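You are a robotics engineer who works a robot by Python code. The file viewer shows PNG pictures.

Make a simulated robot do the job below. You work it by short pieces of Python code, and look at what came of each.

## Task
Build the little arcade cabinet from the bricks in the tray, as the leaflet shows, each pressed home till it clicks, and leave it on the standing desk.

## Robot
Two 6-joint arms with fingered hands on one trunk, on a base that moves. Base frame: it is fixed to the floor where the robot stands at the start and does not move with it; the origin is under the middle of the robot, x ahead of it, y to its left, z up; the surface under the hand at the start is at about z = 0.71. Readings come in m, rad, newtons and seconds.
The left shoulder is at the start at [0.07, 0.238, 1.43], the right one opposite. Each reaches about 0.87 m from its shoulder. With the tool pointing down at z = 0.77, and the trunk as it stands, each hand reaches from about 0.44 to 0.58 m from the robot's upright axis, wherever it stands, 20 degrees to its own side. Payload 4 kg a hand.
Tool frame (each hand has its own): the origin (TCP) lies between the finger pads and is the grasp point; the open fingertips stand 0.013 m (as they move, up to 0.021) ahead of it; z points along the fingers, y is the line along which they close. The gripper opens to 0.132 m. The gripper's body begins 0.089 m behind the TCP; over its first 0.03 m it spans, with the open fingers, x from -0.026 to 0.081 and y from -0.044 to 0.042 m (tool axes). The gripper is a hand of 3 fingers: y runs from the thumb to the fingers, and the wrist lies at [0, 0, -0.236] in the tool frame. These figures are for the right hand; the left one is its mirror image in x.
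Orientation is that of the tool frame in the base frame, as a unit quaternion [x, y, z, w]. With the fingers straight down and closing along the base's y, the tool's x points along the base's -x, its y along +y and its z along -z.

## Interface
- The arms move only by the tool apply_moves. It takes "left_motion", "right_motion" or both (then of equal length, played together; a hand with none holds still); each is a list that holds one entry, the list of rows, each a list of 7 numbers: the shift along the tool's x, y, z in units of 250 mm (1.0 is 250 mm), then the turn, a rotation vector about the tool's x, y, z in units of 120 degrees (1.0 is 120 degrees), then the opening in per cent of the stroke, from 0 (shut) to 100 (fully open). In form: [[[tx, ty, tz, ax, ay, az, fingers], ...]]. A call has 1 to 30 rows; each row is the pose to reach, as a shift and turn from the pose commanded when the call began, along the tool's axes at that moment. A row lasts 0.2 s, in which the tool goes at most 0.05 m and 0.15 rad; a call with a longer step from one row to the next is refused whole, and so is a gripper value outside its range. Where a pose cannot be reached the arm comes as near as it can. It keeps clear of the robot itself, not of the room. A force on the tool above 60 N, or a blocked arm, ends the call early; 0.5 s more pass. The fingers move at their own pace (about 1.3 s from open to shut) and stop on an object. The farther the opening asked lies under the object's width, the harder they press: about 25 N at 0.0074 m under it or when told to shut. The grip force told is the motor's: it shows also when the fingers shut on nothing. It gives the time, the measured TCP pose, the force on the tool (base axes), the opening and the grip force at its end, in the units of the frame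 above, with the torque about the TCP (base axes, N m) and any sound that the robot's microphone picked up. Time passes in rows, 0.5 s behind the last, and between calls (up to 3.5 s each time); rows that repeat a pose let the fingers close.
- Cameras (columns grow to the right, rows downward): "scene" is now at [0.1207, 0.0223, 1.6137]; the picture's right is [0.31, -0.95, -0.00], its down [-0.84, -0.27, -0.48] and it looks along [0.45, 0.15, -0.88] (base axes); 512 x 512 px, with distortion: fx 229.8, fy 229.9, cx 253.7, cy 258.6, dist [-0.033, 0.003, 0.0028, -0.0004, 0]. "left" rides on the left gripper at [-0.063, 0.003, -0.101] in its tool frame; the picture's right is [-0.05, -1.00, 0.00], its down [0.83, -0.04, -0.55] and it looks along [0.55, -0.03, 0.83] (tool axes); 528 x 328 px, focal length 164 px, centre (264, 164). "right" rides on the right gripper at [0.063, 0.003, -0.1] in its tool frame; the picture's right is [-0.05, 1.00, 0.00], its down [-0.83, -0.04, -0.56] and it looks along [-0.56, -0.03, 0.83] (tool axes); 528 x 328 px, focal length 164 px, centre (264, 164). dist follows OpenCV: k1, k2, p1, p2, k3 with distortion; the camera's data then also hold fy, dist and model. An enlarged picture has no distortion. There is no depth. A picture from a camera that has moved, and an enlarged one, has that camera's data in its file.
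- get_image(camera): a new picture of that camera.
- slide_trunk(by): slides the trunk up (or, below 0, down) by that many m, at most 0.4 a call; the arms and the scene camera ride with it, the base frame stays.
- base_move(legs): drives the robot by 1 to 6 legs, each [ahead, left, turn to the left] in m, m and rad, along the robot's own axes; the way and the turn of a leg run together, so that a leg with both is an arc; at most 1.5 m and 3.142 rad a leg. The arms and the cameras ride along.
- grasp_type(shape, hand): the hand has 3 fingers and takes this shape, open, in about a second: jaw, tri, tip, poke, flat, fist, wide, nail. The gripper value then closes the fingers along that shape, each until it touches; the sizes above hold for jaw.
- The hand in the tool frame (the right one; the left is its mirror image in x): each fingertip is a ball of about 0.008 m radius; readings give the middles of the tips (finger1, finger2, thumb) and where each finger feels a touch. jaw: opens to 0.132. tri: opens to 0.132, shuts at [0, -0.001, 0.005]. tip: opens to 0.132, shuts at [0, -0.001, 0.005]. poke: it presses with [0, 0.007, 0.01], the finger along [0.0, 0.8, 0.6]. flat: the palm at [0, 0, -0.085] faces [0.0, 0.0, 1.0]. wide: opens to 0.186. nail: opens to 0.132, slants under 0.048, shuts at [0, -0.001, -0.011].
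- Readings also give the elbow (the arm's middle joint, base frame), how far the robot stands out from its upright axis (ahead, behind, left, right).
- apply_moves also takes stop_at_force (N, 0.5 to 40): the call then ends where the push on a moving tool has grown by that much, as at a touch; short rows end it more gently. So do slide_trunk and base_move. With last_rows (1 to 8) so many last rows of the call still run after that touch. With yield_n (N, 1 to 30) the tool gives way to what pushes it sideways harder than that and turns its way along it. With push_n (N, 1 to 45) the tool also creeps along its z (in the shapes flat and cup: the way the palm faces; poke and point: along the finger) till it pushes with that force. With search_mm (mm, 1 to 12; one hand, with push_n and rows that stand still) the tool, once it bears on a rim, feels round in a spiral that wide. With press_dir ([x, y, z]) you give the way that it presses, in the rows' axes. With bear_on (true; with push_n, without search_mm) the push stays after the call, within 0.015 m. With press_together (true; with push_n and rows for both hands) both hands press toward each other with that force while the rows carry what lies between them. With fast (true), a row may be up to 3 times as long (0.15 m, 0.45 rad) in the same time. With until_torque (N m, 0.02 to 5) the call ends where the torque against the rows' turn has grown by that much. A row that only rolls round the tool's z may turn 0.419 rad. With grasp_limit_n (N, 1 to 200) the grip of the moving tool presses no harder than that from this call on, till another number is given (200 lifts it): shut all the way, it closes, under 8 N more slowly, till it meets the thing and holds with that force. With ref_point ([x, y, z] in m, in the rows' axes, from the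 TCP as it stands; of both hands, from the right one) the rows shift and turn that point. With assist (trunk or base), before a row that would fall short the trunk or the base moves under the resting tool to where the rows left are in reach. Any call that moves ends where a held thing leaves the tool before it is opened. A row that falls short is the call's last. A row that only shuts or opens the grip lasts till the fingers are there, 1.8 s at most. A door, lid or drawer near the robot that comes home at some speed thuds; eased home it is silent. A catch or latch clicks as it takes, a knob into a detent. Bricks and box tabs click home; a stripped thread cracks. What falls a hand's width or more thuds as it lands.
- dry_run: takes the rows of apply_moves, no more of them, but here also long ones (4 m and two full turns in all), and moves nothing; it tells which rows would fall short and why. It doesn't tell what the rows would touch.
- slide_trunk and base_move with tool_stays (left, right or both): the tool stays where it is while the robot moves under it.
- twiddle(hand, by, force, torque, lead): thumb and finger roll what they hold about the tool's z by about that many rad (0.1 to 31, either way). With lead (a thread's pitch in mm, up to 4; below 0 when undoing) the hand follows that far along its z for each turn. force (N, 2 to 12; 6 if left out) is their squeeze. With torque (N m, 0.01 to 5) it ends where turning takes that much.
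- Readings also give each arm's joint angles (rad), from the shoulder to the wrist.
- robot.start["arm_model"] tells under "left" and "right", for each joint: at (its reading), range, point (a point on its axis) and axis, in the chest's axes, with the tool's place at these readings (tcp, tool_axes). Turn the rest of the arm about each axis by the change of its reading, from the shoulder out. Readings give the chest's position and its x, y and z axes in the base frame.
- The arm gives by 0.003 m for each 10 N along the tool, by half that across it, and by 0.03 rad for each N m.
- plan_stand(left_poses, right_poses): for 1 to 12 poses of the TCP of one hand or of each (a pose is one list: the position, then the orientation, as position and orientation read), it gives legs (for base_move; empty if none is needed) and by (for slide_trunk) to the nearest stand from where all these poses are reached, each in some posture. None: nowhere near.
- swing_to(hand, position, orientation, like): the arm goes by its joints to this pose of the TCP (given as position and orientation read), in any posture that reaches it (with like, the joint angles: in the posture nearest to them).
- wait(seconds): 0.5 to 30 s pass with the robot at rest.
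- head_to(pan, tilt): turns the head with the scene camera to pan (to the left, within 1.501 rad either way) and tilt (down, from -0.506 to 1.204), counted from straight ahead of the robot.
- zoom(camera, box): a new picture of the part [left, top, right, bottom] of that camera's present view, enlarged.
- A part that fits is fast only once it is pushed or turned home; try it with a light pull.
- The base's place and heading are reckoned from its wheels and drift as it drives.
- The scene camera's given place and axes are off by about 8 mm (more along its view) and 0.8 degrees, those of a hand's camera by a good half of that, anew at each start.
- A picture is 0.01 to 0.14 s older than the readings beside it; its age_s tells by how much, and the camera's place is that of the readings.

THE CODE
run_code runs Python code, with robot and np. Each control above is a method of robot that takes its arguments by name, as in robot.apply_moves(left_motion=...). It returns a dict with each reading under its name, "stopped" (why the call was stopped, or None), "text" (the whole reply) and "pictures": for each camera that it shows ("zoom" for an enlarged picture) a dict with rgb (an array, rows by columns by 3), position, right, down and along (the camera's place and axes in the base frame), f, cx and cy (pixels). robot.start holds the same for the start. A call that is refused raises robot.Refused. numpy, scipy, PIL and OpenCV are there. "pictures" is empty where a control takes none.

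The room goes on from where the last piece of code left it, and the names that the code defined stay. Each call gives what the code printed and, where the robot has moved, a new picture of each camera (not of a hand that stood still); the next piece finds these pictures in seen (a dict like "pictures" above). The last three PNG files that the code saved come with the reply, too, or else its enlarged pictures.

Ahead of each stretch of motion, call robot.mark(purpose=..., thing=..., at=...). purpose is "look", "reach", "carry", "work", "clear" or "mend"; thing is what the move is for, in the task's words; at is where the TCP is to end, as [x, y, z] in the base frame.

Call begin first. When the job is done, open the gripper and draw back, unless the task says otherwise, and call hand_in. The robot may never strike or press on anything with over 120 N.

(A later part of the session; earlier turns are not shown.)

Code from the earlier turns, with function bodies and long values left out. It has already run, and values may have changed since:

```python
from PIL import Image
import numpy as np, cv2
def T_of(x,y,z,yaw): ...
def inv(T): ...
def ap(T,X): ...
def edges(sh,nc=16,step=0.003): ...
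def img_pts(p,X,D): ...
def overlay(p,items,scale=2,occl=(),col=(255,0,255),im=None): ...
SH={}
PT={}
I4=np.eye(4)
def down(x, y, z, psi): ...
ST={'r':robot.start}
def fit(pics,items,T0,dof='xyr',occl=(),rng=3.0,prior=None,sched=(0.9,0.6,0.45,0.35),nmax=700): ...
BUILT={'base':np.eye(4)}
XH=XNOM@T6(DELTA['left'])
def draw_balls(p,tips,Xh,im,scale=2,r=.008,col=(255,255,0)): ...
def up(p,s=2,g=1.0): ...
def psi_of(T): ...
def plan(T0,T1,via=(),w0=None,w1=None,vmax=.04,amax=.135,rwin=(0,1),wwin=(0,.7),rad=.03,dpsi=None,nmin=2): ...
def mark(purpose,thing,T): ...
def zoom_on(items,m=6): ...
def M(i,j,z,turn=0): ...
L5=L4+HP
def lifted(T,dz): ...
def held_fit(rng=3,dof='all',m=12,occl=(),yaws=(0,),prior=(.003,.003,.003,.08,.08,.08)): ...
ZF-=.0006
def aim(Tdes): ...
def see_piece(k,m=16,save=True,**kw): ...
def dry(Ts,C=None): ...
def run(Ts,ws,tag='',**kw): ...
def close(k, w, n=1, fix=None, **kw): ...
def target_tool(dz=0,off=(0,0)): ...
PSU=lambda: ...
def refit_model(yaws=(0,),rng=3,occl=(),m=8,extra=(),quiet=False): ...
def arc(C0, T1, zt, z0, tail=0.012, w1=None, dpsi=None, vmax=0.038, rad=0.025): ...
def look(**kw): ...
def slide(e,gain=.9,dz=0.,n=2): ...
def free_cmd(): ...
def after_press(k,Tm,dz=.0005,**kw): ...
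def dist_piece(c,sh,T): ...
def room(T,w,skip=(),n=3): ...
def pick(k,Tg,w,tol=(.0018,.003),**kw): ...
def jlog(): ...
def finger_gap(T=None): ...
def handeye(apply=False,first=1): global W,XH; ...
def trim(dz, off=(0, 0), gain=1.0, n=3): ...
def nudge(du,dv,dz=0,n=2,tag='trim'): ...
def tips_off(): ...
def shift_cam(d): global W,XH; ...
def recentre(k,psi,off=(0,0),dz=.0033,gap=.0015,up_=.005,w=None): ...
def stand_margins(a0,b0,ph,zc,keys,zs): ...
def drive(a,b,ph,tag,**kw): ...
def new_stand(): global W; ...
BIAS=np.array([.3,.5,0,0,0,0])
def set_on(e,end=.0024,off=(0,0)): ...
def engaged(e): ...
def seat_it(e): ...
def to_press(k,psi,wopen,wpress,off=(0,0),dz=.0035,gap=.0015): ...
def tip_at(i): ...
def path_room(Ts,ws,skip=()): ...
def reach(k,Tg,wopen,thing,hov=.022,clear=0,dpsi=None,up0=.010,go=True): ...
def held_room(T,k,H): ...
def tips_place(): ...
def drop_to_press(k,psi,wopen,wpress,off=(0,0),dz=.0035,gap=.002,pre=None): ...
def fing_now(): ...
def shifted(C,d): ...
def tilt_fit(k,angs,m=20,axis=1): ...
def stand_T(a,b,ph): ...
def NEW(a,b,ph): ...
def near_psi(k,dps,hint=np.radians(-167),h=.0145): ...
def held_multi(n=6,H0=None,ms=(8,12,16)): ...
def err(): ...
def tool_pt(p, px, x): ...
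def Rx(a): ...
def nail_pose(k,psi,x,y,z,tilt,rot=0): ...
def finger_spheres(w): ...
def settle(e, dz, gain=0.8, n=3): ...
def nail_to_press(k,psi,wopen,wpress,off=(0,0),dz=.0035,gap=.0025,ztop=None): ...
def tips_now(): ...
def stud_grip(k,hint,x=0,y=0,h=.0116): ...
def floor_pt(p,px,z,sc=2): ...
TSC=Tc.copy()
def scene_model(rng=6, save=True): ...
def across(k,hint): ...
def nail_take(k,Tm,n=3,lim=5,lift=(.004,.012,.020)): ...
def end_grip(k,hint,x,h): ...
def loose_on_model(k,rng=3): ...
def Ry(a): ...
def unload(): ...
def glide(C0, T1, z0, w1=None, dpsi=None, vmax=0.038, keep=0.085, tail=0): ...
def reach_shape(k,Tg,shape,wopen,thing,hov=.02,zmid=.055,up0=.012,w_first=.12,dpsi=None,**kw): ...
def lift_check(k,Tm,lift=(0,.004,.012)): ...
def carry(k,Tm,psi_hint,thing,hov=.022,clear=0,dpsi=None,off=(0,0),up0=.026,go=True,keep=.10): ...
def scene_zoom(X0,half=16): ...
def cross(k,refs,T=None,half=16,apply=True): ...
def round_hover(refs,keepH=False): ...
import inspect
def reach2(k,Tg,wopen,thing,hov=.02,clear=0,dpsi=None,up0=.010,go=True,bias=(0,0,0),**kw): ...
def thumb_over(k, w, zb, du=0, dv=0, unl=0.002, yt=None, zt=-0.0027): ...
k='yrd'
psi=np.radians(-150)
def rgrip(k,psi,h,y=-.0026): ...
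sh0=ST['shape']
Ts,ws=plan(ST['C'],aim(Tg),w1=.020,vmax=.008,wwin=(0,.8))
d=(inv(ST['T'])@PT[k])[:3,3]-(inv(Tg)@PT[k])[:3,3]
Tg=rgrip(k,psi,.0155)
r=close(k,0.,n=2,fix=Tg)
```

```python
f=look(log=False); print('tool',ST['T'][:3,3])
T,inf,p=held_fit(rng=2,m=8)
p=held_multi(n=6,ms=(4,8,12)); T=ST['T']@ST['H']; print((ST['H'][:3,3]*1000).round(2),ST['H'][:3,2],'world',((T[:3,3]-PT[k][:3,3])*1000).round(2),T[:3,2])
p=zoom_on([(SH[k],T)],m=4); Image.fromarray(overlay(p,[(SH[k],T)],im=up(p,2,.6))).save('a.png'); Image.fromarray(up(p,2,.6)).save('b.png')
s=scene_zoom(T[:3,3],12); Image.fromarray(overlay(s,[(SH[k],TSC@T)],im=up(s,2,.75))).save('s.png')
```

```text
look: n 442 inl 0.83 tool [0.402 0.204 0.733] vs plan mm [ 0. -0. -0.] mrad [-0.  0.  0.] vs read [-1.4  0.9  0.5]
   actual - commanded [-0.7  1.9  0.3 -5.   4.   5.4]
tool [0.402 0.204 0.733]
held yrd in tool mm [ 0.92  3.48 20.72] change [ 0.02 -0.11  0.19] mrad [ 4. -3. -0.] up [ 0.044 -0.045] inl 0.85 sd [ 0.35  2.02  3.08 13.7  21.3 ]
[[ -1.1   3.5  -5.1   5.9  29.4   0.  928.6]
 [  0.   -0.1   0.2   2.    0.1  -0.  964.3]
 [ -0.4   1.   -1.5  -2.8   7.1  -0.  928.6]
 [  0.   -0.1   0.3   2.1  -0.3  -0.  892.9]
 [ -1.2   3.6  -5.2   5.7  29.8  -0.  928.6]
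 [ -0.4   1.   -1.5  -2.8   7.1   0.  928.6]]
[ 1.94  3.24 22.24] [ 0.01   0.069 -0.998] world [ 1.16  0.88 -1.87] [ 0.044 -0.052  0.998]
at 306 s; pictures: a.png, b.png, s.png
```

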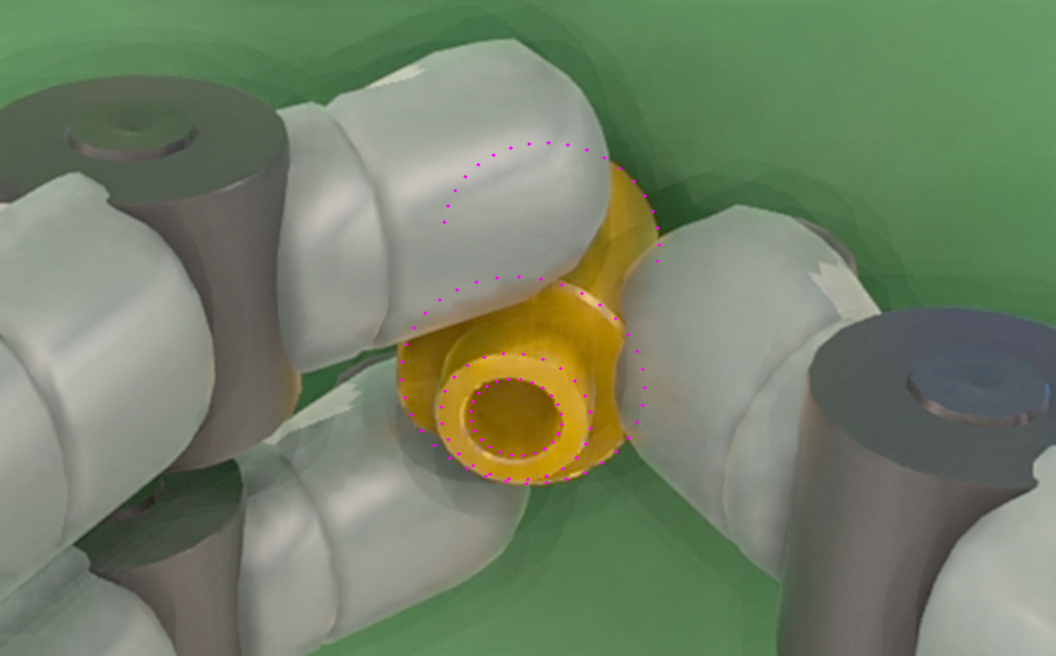

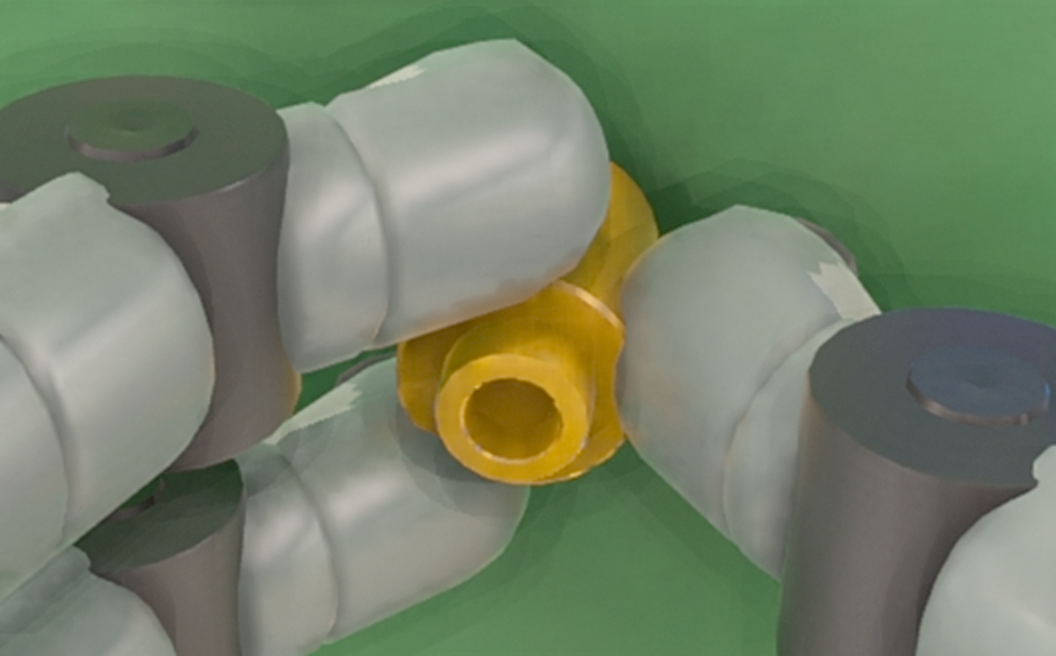

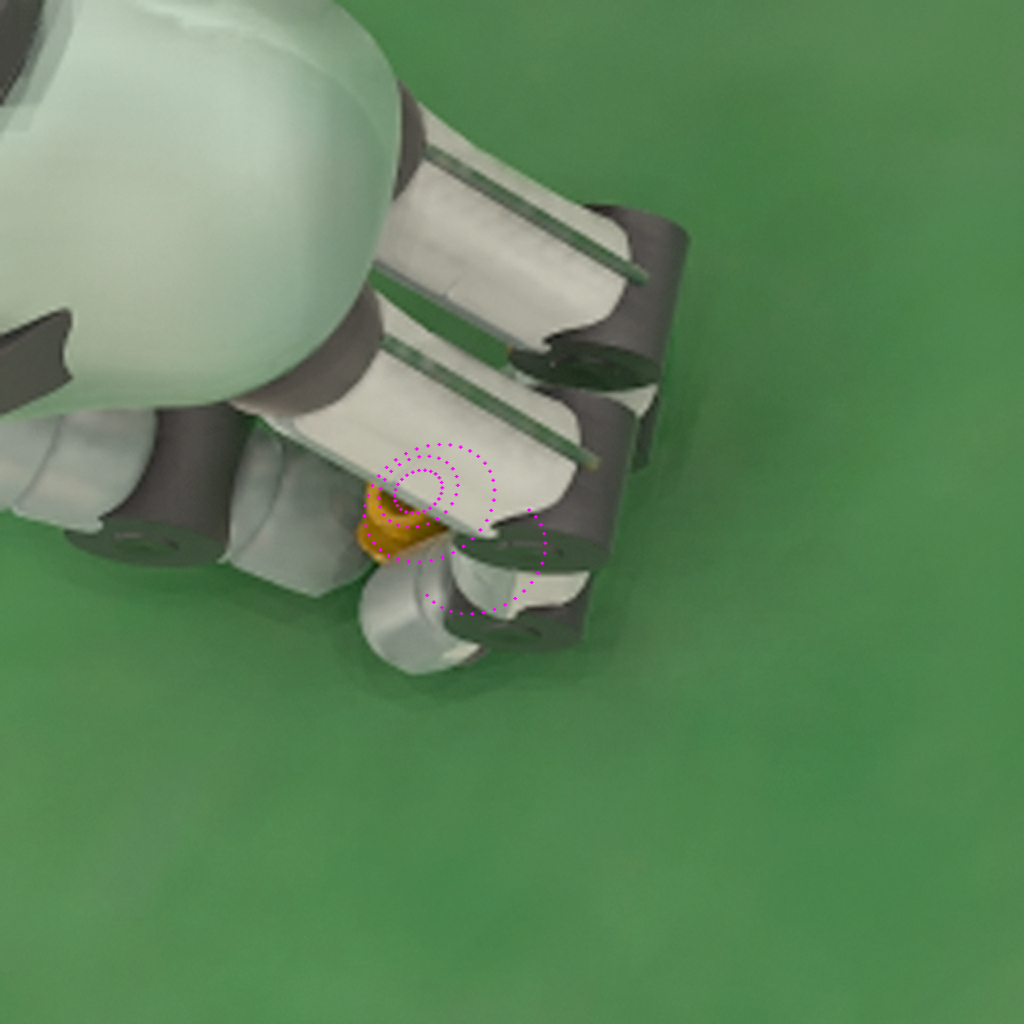

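```python
H=ST['H'].copy(); o=XH[:3,3]; d=H[:3,3]-o; d/=np.linalg.norm(d); zw=(ST['T']@H)[2,3]; H[:3,3]+=d*((zw-(ZF+.0005))/d[2]); ST['H']=H
T=ST['T']@H; p=zoom_on([(SH[k],T)],m=8)
T2,inf=fit([p],[(SH[k],I4)],T,'xyzt',rng=0,prior=[.002,.002,.00003,.08,.08,.08]); ST['H']=inv(ST['T'])@T2
print((ST['H'][:3,3]*1000).round(2),ST['H'][:3,2],T2[2,3]-ZF,inf['inl'],inf['sd'])
Tm=M(1,1,L5)
r=carry(k,Tm,PSU()-np.pi,'yellow round brick',hov=.012,up0=.026)
if r is not None: e=round_hover([])
```

```text
[ 0.29  3.63 19.9 ] [ 0.019  0.056 -0.998] 0.0004804090101329095 0.8518518518518519 [0.    0.    0.    0.014 0.012]
rows 9 least room: fingers ('org', 14.8) piece ('org', 7.7) psi -167
time: 308.4 | position: [0.4686, 0.0562, 0.8198] | orientation: [0.994, 0.11, 0.011, 0.025] | ft_force: [0.2, 0.4, 0.5] | wrist_torque: [-0.02, -0.01, 0.0] | gripper_width: 0.0046 | grasp_force: 25.3 | fingertips: [[-0.0121, 0.0059, 0.0041], [0.0121, 0.0112, 0.0052], [0.0001, -0.0092, 0.0032]] | touch: [[-0.0074, 0.0053, 0.0061], [0.0068, 0.0085, 0.005], [-0.0001, -0.0031, 0.0043]] | joint angles: [-0.41, 0.565, 0.0, 2.002, 0.562, -1.503, -1.328] | left joints allow a turn about the tool's z of: [1.571, -4.189] | stops so far: 1, the hardest at 63 N
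look: n 811 inl 0.66 tool [0.46  0.062 0.817] vs plan mm [-0.5   1.46  2.14] mrad [1.4 2.7 0. ] vs read [-0.8  1.9 -1. ]
model moved mm [ 0.06 -0.06  0.  ] deg -0.16 inl 0.65
look: n 818 inl 0.66 tool [0.46  0.062 0.817] vs plan mm [0.01 0.01 0.03] mrad [ 0.2 -0.2 -0.3] vs read [-0.7  1.9 -1. ]
   actual - commanded [-0.5  1.5  2.2  1.6  2.5 -0.3]
held yrd in tool mm [ 0.83  2.98 20.39] change [ 0.54 -0.65  0.49] mrad [63.  9.  2.] up [ 0.008 -0.065] inl 0.93 sd [ 0.42  2.54  3.74 22.31 22.46]
model moved mm [0.01 0.03 0.  ] deg -0.02 inl 0.64
H [ 0.52  2.98 19.79]
piece vs target (u,v,z): mm [-0.33  0.49 13.94] mrad [ 7. 65.  3.]
at 308 s; pictures: scene, left, a.png
```

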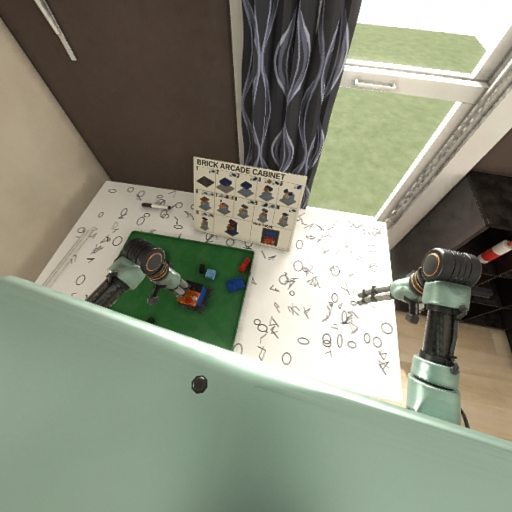

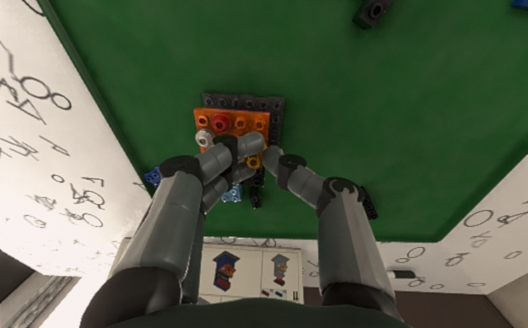

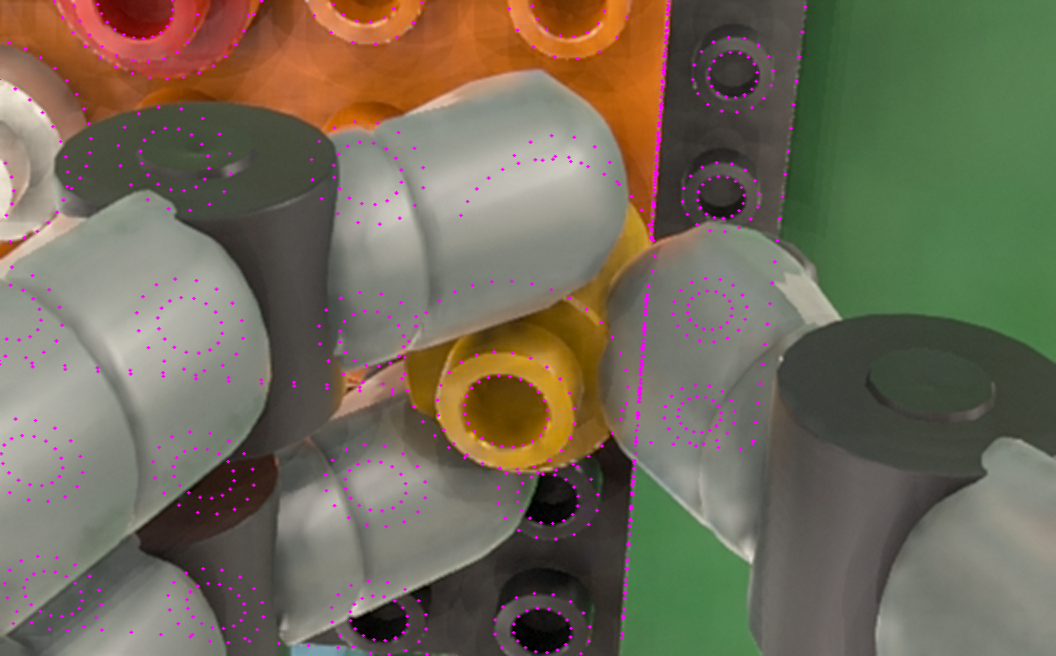

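```python
def round_fit(k,zH,n=3):
    # tilt and side place of a held round piece, with its depth in the hand kept
    out=[]
    for m in (4,8,12)[:n]:
        T=ST['T']@ST['H']; p=zoom_on([(SH[k],T)],m=m)
        T2,inf=fit([p],[(SH[k],I4)],T,'xyzt',rng=1,prior=[.002,.002,.0001,.08,.08,.08]); H=inv(ST['T'])@T2
        out.append(np.r_[H[:3,3]*1000,H[:3,2],inf['inl']])
    print(np.array(out).round(3)); return H,p
H,p=round_fit(k,0); T=ST['T']@H
Image.fromarray(draw_balls(p,np.array(ST['r']['left_fingertips']),XH,overlay(p,[(SH[k],T)],im=up(p,2,.6)))).save('a.png')
T2=cross(k,['base','org'],T=T,apply=False)
```

```text
[[ 0.518  3.074 19.801  0.006  0.115 -0.993  0.867]
 [ 0.572  3.068 19.799  0.003  0.116 -0.993  0.867]
 [ 0.436  3.1   19.805  0.012  0.112 -0.994  0.875]]
cross: inl 0.62 0.14 along the ray 9.04 mm, miss 2.08 mm
at 308 s; pictures: a.png, s.png
```

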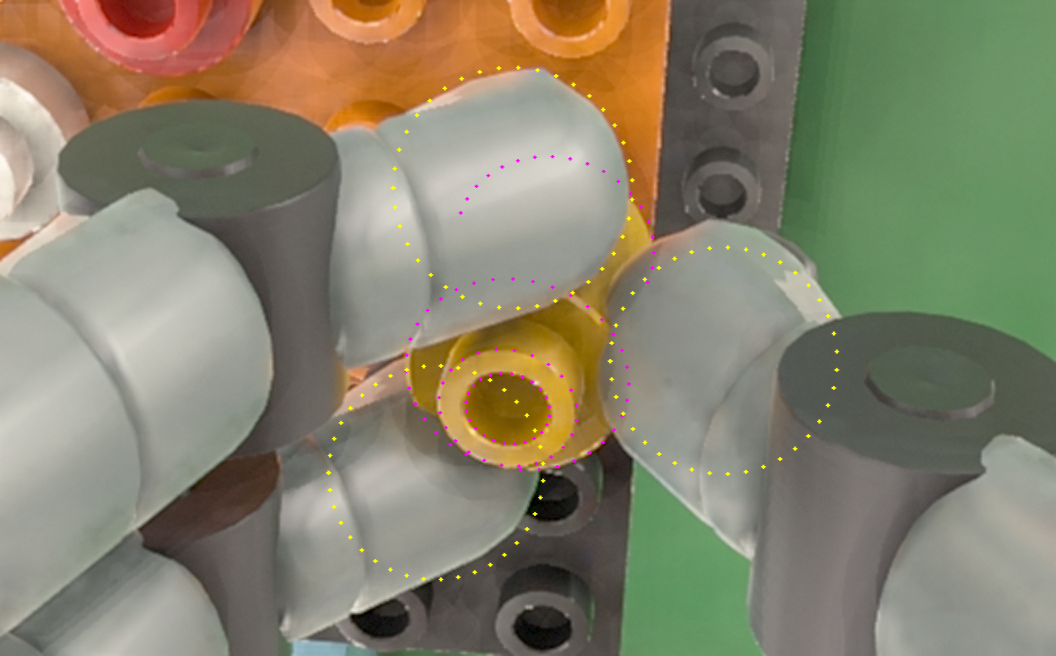

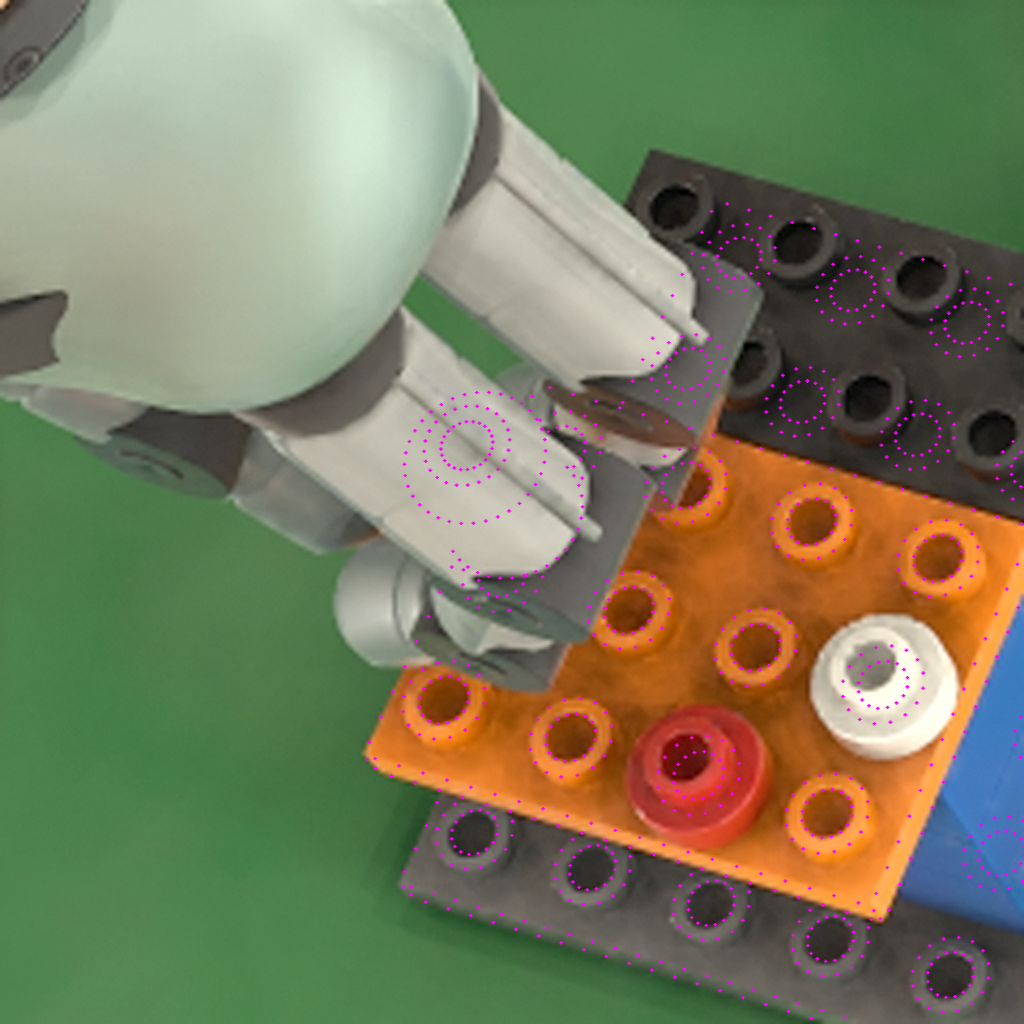

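```python
ST['H']=H; e=err(); e[5]=0; e[3:]/=.9
r=settle(e,.0060,.9,n=4)
def round_see(k):
    f=look(); H,p=round_fit(k,0); ST['H']=H; T=ST['T']@H; refit_model(occl=[(SH[k],T)],m=3,rng=2); e=err()
    Image.fromarray(overlay(p,[(SH[q],PT['base']@Tq) for q,Tq in BUILT.items()]+[(SH[k],T)],im=up(p,2,.7))).save('a.png'); return e
e=round_see(k)
```

```text
piece vs target (u,v,z): mm [-0.21  0.41 13.93] mrad [ 4. 59.  3.]
time: 309.5 | position: [0.4684, 0.0573, 0.8083] | orientation: [0.992, 0.11, 0.012, 0.053] | ft_force: [0.0, 0.2, 0.1] | wrist_torque: [0.0, -0.05, 0.0] | gripper_width: 0.0043 | grasp_force: 24.7 | fingertips: [[-0.0121, 0.0059, 0.0041], [0.0121, 0.0112, 0.0052], [0.0001, -0.0092, 0.0032]] | touch: [[-0.0075, 0.005, 0.0041], [0.0076, 0.0097, 0.0051], [0.0, -0.0032, 0.0041]] | joint angles: [-0.412, 0.593, 0.0, 1.948, 0.644, -1.44, -1.354] | left joints allow a turn about the tool's z of: [1.571, -4.363] | stops so far: 1, the hardest at 63 N
look: n 741 inl 0.69 tool [0.461 0.063 0.806] vs plan mm [0.47 2.   0.14] mrad [-0.7 -1.5 -0.1] vs read [-0.8  2.1  0.5]
model moved mm [0.02 0.02 0.  ] deg 0.02 inl 0.62
look: n 736 inl 0.69 tool [0.461 0.063 0.806] vs plan mm [-0.    0.03  0.02] mrad [-0.2 -0.1  0.2] vs read [-0.8  2.1  0.5]
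   actual - commanded [ 0.5  2.   0.2 -0.9 -1.6  0.1]
[[-1.106  3.117 19.756  0.072  0.111 -0.991  0.882]
 [-1.039  3.224 19.774  0.07   0.107 -0.992  0.875]
 [-0.706  3.08  19.776  0.052  0.114 -0.992  0.824]]
model moved mm [-0.02  0.06  0.  ] deg 0.02 inl 0.66
piece vs target (u,v,z): mm [-0.25  0.03  4.02] mrad [-37.   5.   3.]
at 310 s; pictures: scene, left, a.png
```

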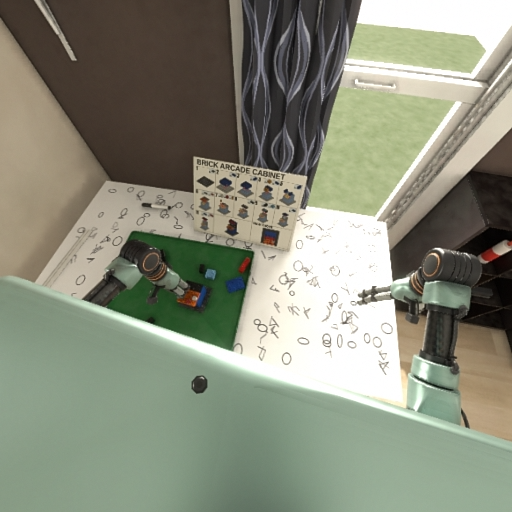

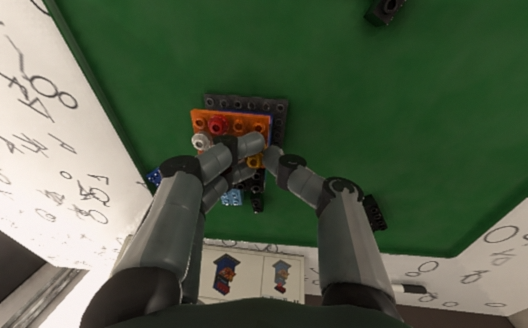

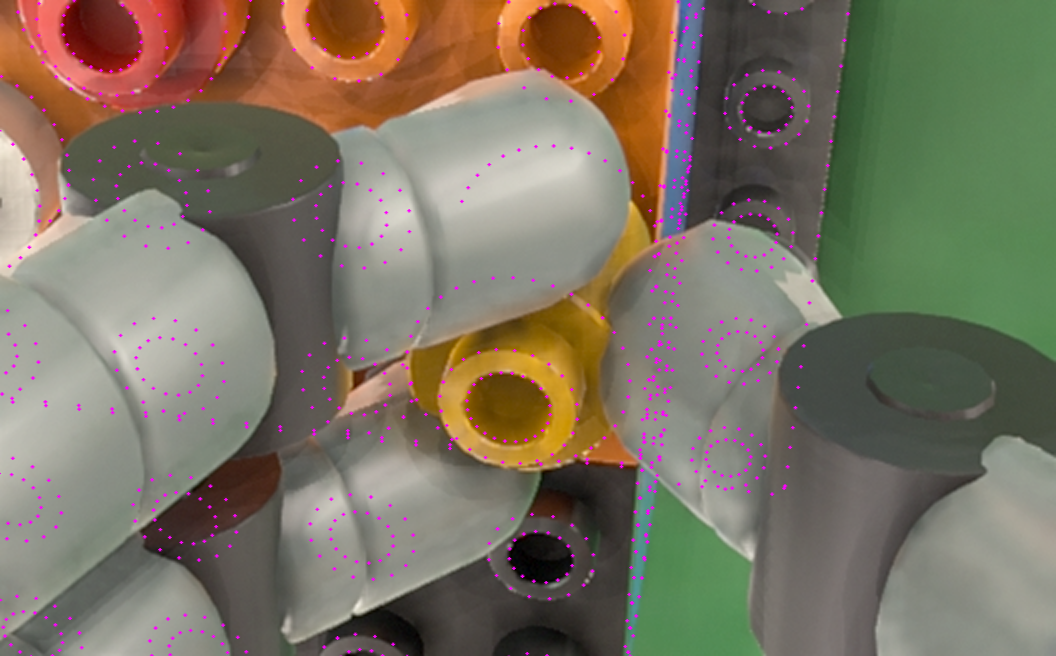

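```python
H1=H.copy(); H2=ST['H'].copy()
T=ST['T']@H1; p=zoom_on([(SH[k],T)],m=2)
print(p['f'],p['rgb'].shape)
def circ(T,r,z,n=90): a=np.linspace(0,2*np.pi,n); return ap(T,np.c_[r*np.cos(a),r*np.sin(a),np.full(n,z)])
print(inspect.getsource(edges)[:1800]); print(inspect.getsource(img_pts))
ims=[]
for Hh in (H1,H2):
    ims.append(overlay(p,[(SH[k],ST['T']@Hh)],scale=3,im=up(p,3,.7))[:,400:1200])
Image.fromarray(np.concatenate(ims,axis=1)).save('a.png')
```

```text
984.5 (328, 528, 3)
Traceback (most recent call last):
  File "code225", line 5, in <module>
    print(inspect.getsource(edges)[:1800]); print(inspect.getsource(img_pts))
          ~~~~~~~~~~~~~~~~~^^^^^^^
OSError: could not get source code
at 310 s; pictures: 3275_zoom.png
```

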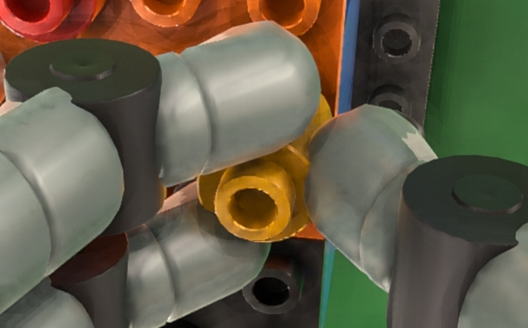

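```python
import cv2
def crop_ov(p,Ts,box,sc=6,g=.7):
    im=cv2.resize((255*(p['rgb'][box[1]:box[3],box[0]:box[2]]/255.)**g).astype(np.uint8),None,fx=sc,fy=sc,interpolation=cv2.INTER_CUBIC); out=[]
    for T in Ts:
        q=im.copy()
        if T is not None:
            for r_,z_ in ((.0078,0),(.0078,.0192),(.0047,.0232),(.0047,.0192)):
                X=circ(T,r_,z_,70); Xc=ap(inv(p['T']),X); uv=Xc[:,:2]/Xc[:,2:]*p['f']+[p['cx'],p['cy']]
                for u,v in uv: cv2.circle(q,(int(((u+.0)-box[0])*sc+.5),int(((v+.0)-box[1])*sc+.5)),1,(255,0,255),-1)
        out.append(q)
    return np.concatenate(out,axis=1)
Image.fromarray(crop_ov(p,[ST['T']@H1,ST['T']@H2],(190,70,340,250),sc=5)).save('a.png')
```

```text
at 310 s; pictures: a.png
```

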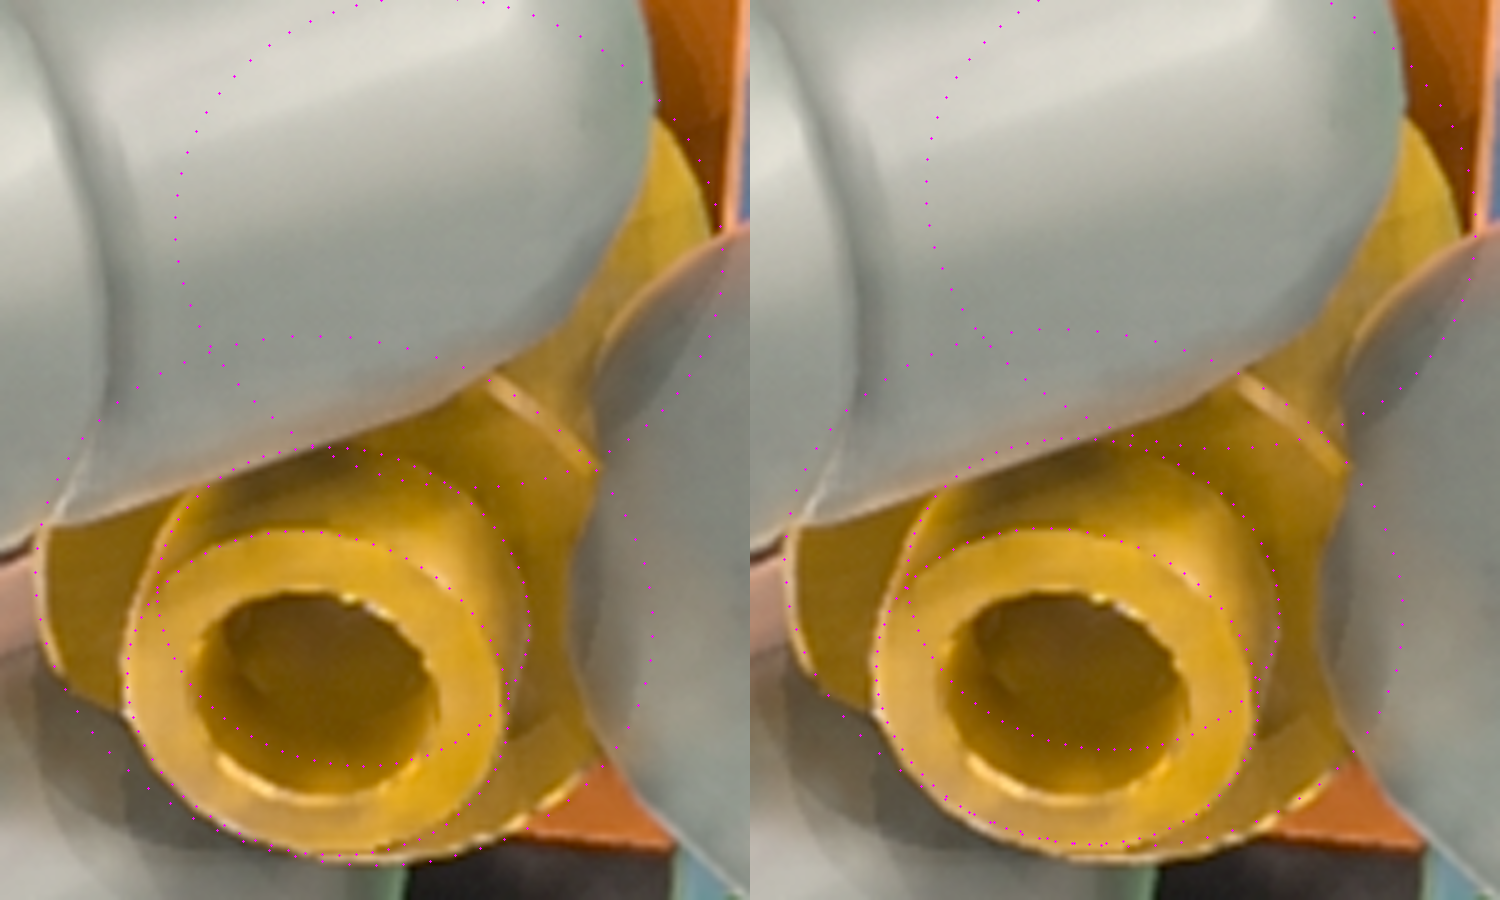

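```python
ST['H']=H1.copy(); e=err(); e[3:]=0
r=slide(e,gain=.9,dz=0.,n=2)
def round_keep(k,box=(190,70,340,250)):
    f=look(); T=ST['T']@ST['H']; refit_model(occl=[(SH[k],T)],m=3,rng=2); e=err(); p=zoom_on([(SH[k],T)],m=2)
    Image.fromarray(crop_ov(p,[T,PT['base']@lifted(ST['Tm'],.0034)],box,sc=4)).save('a.png'); return e
e=round_keep(k)
```

```text
piece vs target (u,v,z): mm [-0.23  1.17  4.01] mrad [4. 3. 3.]
time: 310.4 | position: [0.4662, 0.0575, 0.8085] | orientation: [0.992, 0.11, 0.012, 0.053] | ft_force: [-0.1, 0.6, -0.1] | wrist_torque: [0.0, -0.03, 0.03] | gripper_width: 0.0043 | grasp_force: 24.8 | fingertips: [[-0.0121, 0.0059, 0.0041], [0.0121, 0.0112, 0.0052], [0.0001, -0.0092, 0.0032]] | touch: [[-0.0072, 0.0042, 0.0045], [0.0072, 0.0098, 0.006], [0.0, -0.0034, 0.0036]] | joint angles: [-0.417, 0.597, 0.0, 1.953, 0.646, -1.436, -1.351] | left joints allow a turn about the tool's z of: [1.571, -4.363] | stops so far: 1, the hardest at 63 N
look: n 721 inl 0.68 tool [0.459 0.063 0.807] vs plan mm [-0.21  2.22  0.27] mrad [-0.4 -1.6  0.6] vs read [-0.7  1.7 -0.3]
model moved mm [0.02 0.02 0.  ] deg -0.01 inl 0.63
   actual - commanded [-0.2  2.2  0.3 -0.4 -1.6  0.6]
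model moved mm [-0.04  0.02  0.  ] deg 0.02 inl 0.65
piece vs target (u,v,z): mm [-0.34 -0.48  4.12] mrad [4. 4. 3.]
at 310 s; pictures: scene, a.png
```

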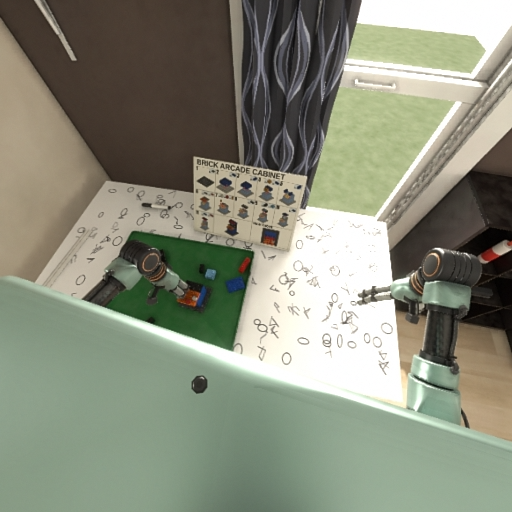

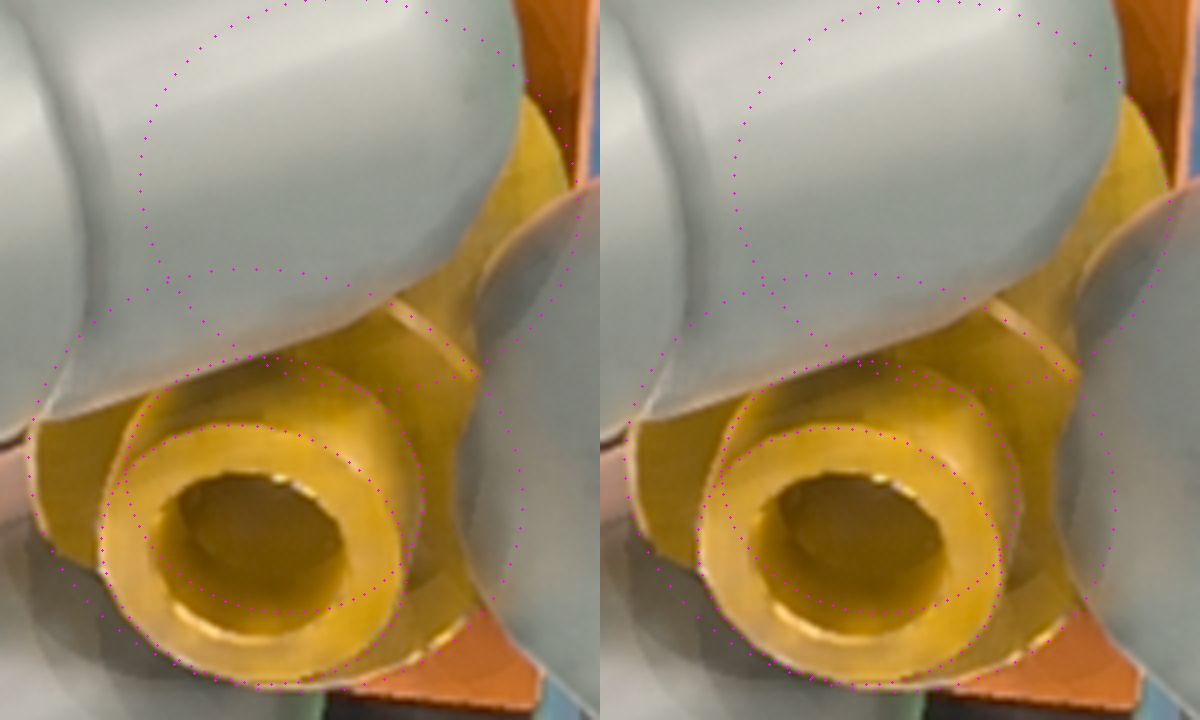

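```python
mark('work','yellow round brick',target_tool(0))
C1=shifted(ST['C'],(.0002,.0002,0))
pd=(inv(C1)[:3,:3]@np.array([0,0,-1.])).round(3).tolist()
r=run([C1]*6,[0.]*6,'press '+k,push_n=9,press_dir=pd)
e=round_keep(k)
```

```text
time: 311.7 | position: [0.4676, 0.0573, 0.8035] | orientation: [0.992, 0.11, 0.013, 0.053] | ft_force: [-2.4, 0.6, 10.3] | mean force: [-1.12, 0.85, 5.12] | wrist_torque: [-0.1, 0.06, -0.03] | gripper_width: 0.0044 | grasp_force: 25.1 | fingertips: [[-0.0119, 0.0044, 0.0041], [0.0121, 0.0112, 0.0052], [0.0001, -0.0092, 0.0032]] | touch: [[-0.0072, 0.0049, 0.0077], [0.0064, 0.0087, 0.005], [-0.0004, -0.003, 0.0039]] | joint angles: [-0.408, 0.579, 0.0, 1.932, 0.632, -1.433, -1.368] | left joints allow a turn about the tool's z of: [1.571, -4.363] | heard: click | stops so far: 1, the hardest at 63 N
look: n 695 inl 0.65 tool [0.46  0.063 0.802] vs plan mm [-0.67  1.54  0.73] mrad [ 1.3 -2.4 -0.4] vs read [-1.1  1.6  0.6]
model moved mm [0.01 0.01 0.  ] deg -0.04 inl 0.60
look: n 694 inl 0.65 tool [0.46  0.063 0.802] vs plan mm [ 0.01  0.02 -0.01] mrad [ 0.1 -0.  -0.1] vs read [-1.1  1.6  0.6]
   actual - commanded [ 0.2  2.   3.8  0.2 -4.  -2.2]
model moved mm [-0.03  0.08  0.  ] deg 0.03 inl 0.61
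piece vs target (u,v,z): mm [ 0.01  0.26 -0.86] mrad [5. 5. 2.]
at 312 s; pictures: scene, left, a.png
```

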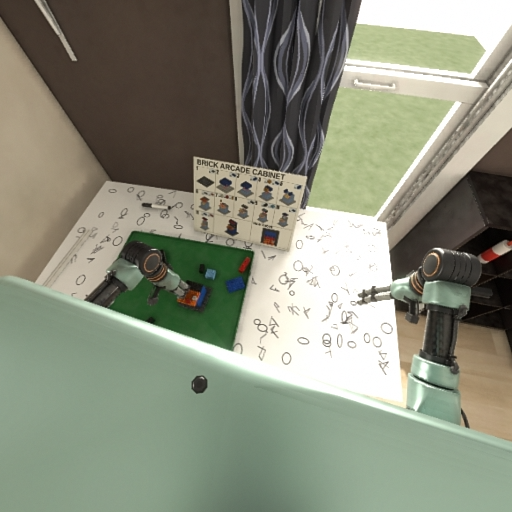

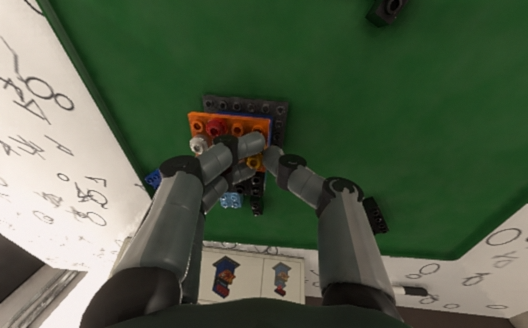

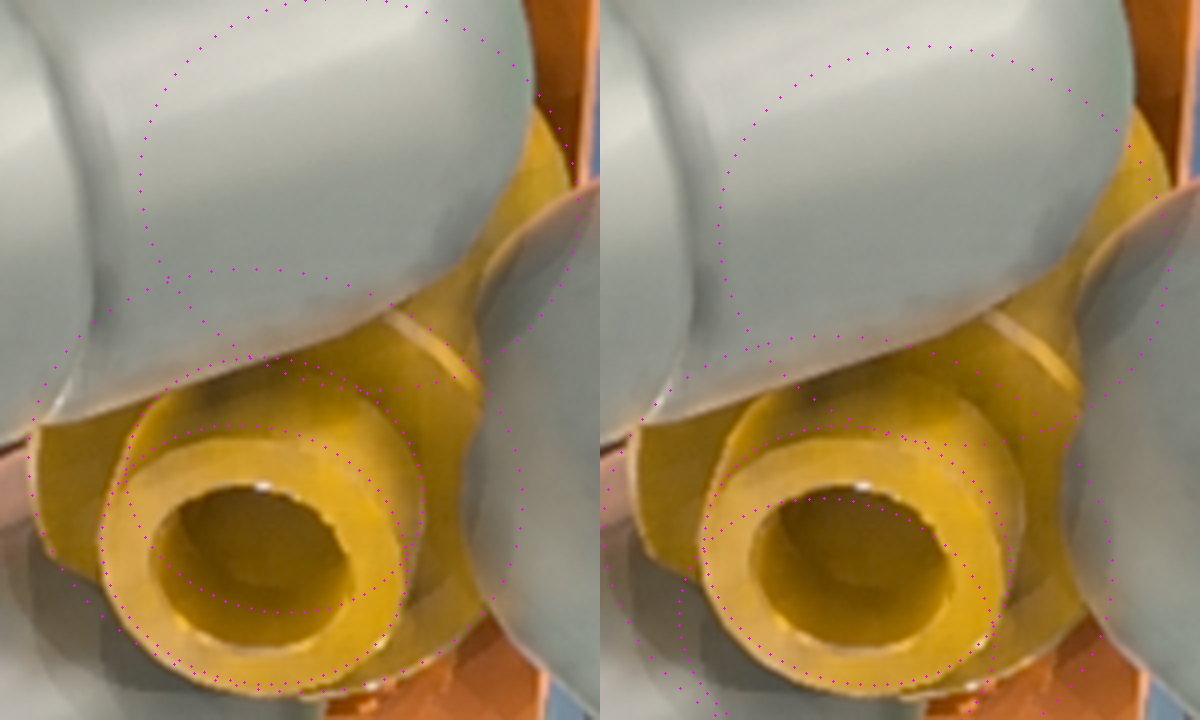

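```python
BUILT['yrd']=ST['Tm'].copy()
def leave_reach(k,Tg,wlet,wopen,thing,hov=.02,clear=0,dpsi=None,up0=.020,go=True,bias=(0,0,0),slope=False,unl=None,**kw):
    # takes the press off, lets go, and goes on to the next piece
    d=ST['D'][2]/1000 if unl is None else unl; Cs=ST['C']; U=[lifted(Cs,d*.5),lifted(Cs,d*.85)] if d>.0015 else []; C0=U[-1] if U else Cs
    pre=U+[C0]; wpre=[ST['w']]*len(U)+[wlet]
    D0=ST['D'].copy(); z0=ST['T'][2,3]+up0; ST['D']=BIAS+np.r_[bias,0,0,0]; Th=aim(lifted(Tg,hov)); D1=ST['D']; ST['D']=D0; w0=ST['w']; ST['w']=wlet
    Ts,ws=glide(C0,Th,z0,w1=wopen,dpsi=dpsi,tail=.012) if slope else arc(C0,Th,max(clear,z0+.010),z0,w1=wopen,dpsi=dpsi); ST['w']=w0
    far=[(T,w) for T,w in zip(Ts,ws) if np.linalg.norm((T-C0)[:2,3])>.004]; pr=path_room(*zip(*far)); m=min(pr,key=lambda a:a[1]); dr=dry(pre+Ts); print('rows',len(pre),len(Ts),'least room on the way',m,dr[:60],'room at the grip',room(Tg,wopen,skip=(k,)))
    if not go or m[1]<3 or not dr.startswith('every'): print('NOT MOVED',pr); return None
    mark('clear',ST['thing'],lifted(C0,up0)); r=run(pre,wpre,'let go',quiet=True,**kw); ST['held']=None
    ST['Tg']=Tg.copy(); ST['thing']=thing; mark('reach',thing,Tg); r=run(Ts,ws,'reach '+k); ST['D']=D1; return r
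k='kbr'; Tg=end_grip(k,np.radians(-200),0,.0145); print(np.degrees(psi_of(Tg)))
r=leave_reach(k,Tg,.024,.076,'black 2x4 brick',hov=.018,bias=(-1,1.5,0))
if r is not None: see_piece(k,m=14); print('want',((inv(lifted(Tg,.018))@PT[k])[:3,3]*1000).round(2), ST['D'])
```

```text
140.43587530648975
rows 3 12 least room on the way ('kbr', 10.3) every row is in reach room at the grip [('rim', np.float64(48.6))]
time: 316.5 | position: [0.5669, 0.2511, 0.7525] | orientation: [0.94, -0.34, -0.001, 0.006] | ft_force: [0.2, -0.2, -0.2] | wrist_torque: [-0.02, 0.02, -0.01] | gripper_width: 0.0759 | grasp_force: 0.0 | fingertips: [[-0.0118, 0.0461, 0.0051], [0.0124, 0.0459, 0.0049], [0.0005, -0.0469, 0.004]] | joint angles: [0.227, 0.56, 0.0, 0.995, 0.572, -1.312, -2.773] | left joints allow a turn about the tool's z of: [0.175, -5.76] | stops so far: 1, the hardest at 63 N
look: n 437 inl 0.82 tool [0.558 0.256 0.75 ] vs plan mm [2.63 2.08 0.13] mrad [ 5.1  8.  -2.7] vs read [-0.6  1.1  0.2]
   actual - commanded [ 2.6  2.1  0.1  5.1  8.  -2.7]
kbr moved mm [-0.01 -0.01  0.  ] deg -0.21 inl 0.87
   in tool mm [-2.15  1.71 37.37]
want [ 0.   -0.43 37.2 ] [ 2.627  2.082  0.126  5.099  7.975 -2.697]
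at 316 s; pictures: scene, left, a.png
```

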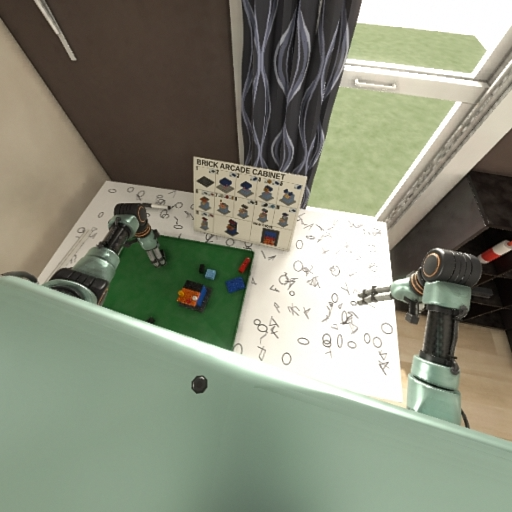

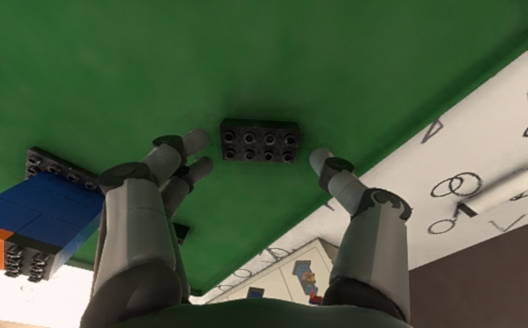

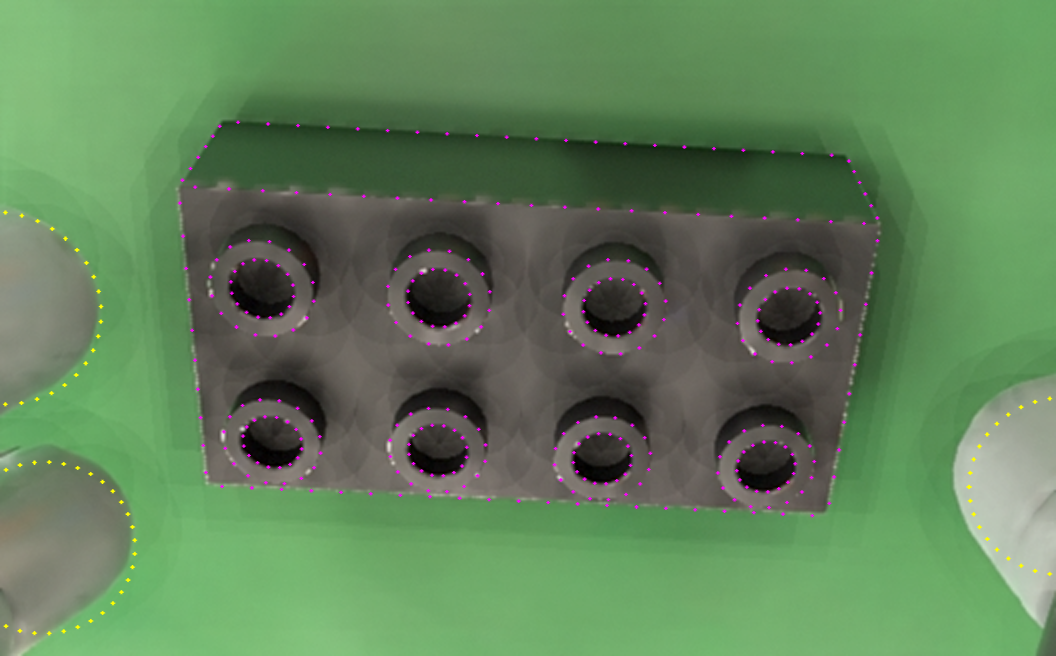

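```python
Tg=end_grip(k,np.radians(-200),0,.0145)
ok=pick(k,Tg,.044); print(ok, (ap(inv(ST['H']),np.array(ST['r']['left_fingertips']))*1000).round(1))
```

```text
time: 317.4 | position: [0.5616, 0.2485, 0.735] | orientation: [0.94, -0.34, 0.002, 0.009] | ft_force: [-0.3, -0.6, 0.8] | wrist_torque: [-0.02, -0.03, 0.03] | gripper_width: 0.0759 | grasp_force: 0.1 | fingertips: [[-0.0118, 0.0461, 0.0051], [0.0124, 0.0459, 0.0049], [0.0005, -0.0469, 0.004]] | joint angles: [0.239, 0.545, 0.0, 0.918, 0.574, -1.258, -2.81] | left joints allow a turn about the tool's z of: [0.175, -5.76] | stops so far: 1, the hardest at 63 N
look: n 401 inl 0.85 tool [0.553 0.255 0.732] vs plan mm [ 0.19  0.92 -0.26] mrad [-1.7 10.4 -1.7] vs read [-0.3  2.3 -0.6]
   actual - commanded [ 0.2  0.9 -0.3 -1.7 10.4 -1.7]
kbr moved mm [ 0.01 -0.01  0.  ] deg -0.03 inl 0.91
   in tool mm [ 1.11 -2.8  18.77]
time: 318.5 | position: [0.5619, 0.25, 0.7347] | orientation: [0.94, -0.34, 0.002, 0.009] | ft_force: [-0.6, 0.4, 0.2] | mean force: [-0.19, -0.09, 0.05] | wrist_torque: [-0.03, 0.0, 0.0] | gripper_width: 0.0576 | grasp_force: 24.5 | fingertips: [[-0.0135, 0.0359, 0.0051], [0.0116, 0.0366, 0.0048], [0.0003, -0.0364, 0.0037]] | touch: [[-0.0118, 0.0321, 0.0051], [0.0117, 0.032, 0.0052], [0.0005, -0.0308, 0.0043]] | joint angles: [0.243, 0.545, 0.0, 0.916, 0.574, -1.26, -2.81] | left joints allow a turn about the tool's z of: [0.175, -5.76] | stops so far: 1, the hardest at 63 N
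look: n 28 inl 0.96 tool [0.554 0.254 0.732] vs plan mm [ 1.23 -1.29  0.54] mrad [ 9.   7.7 -5.5] vs read [-0.  -0.4 -0. ]
   actual - commanded [ 1.4 -0.4  0.3  7.3 18.1 -7.1]
held kbr in tool mm [ 0.83  0.41 18.61] change [ 1.29  3.38 -0.7 ] mrad [  1. -20.   2.] up [ 0.015 -0.013] inl 0.91 sd [0.02 0.06 0.1  2.38 3.26 1.97]
True [[ 35.2 -14.5  14. ]
 [ 36.   10.6  14.6]
 [-37.1  -0.6  14.3]]
at 319 s; pictures: scene, left, a.png
```

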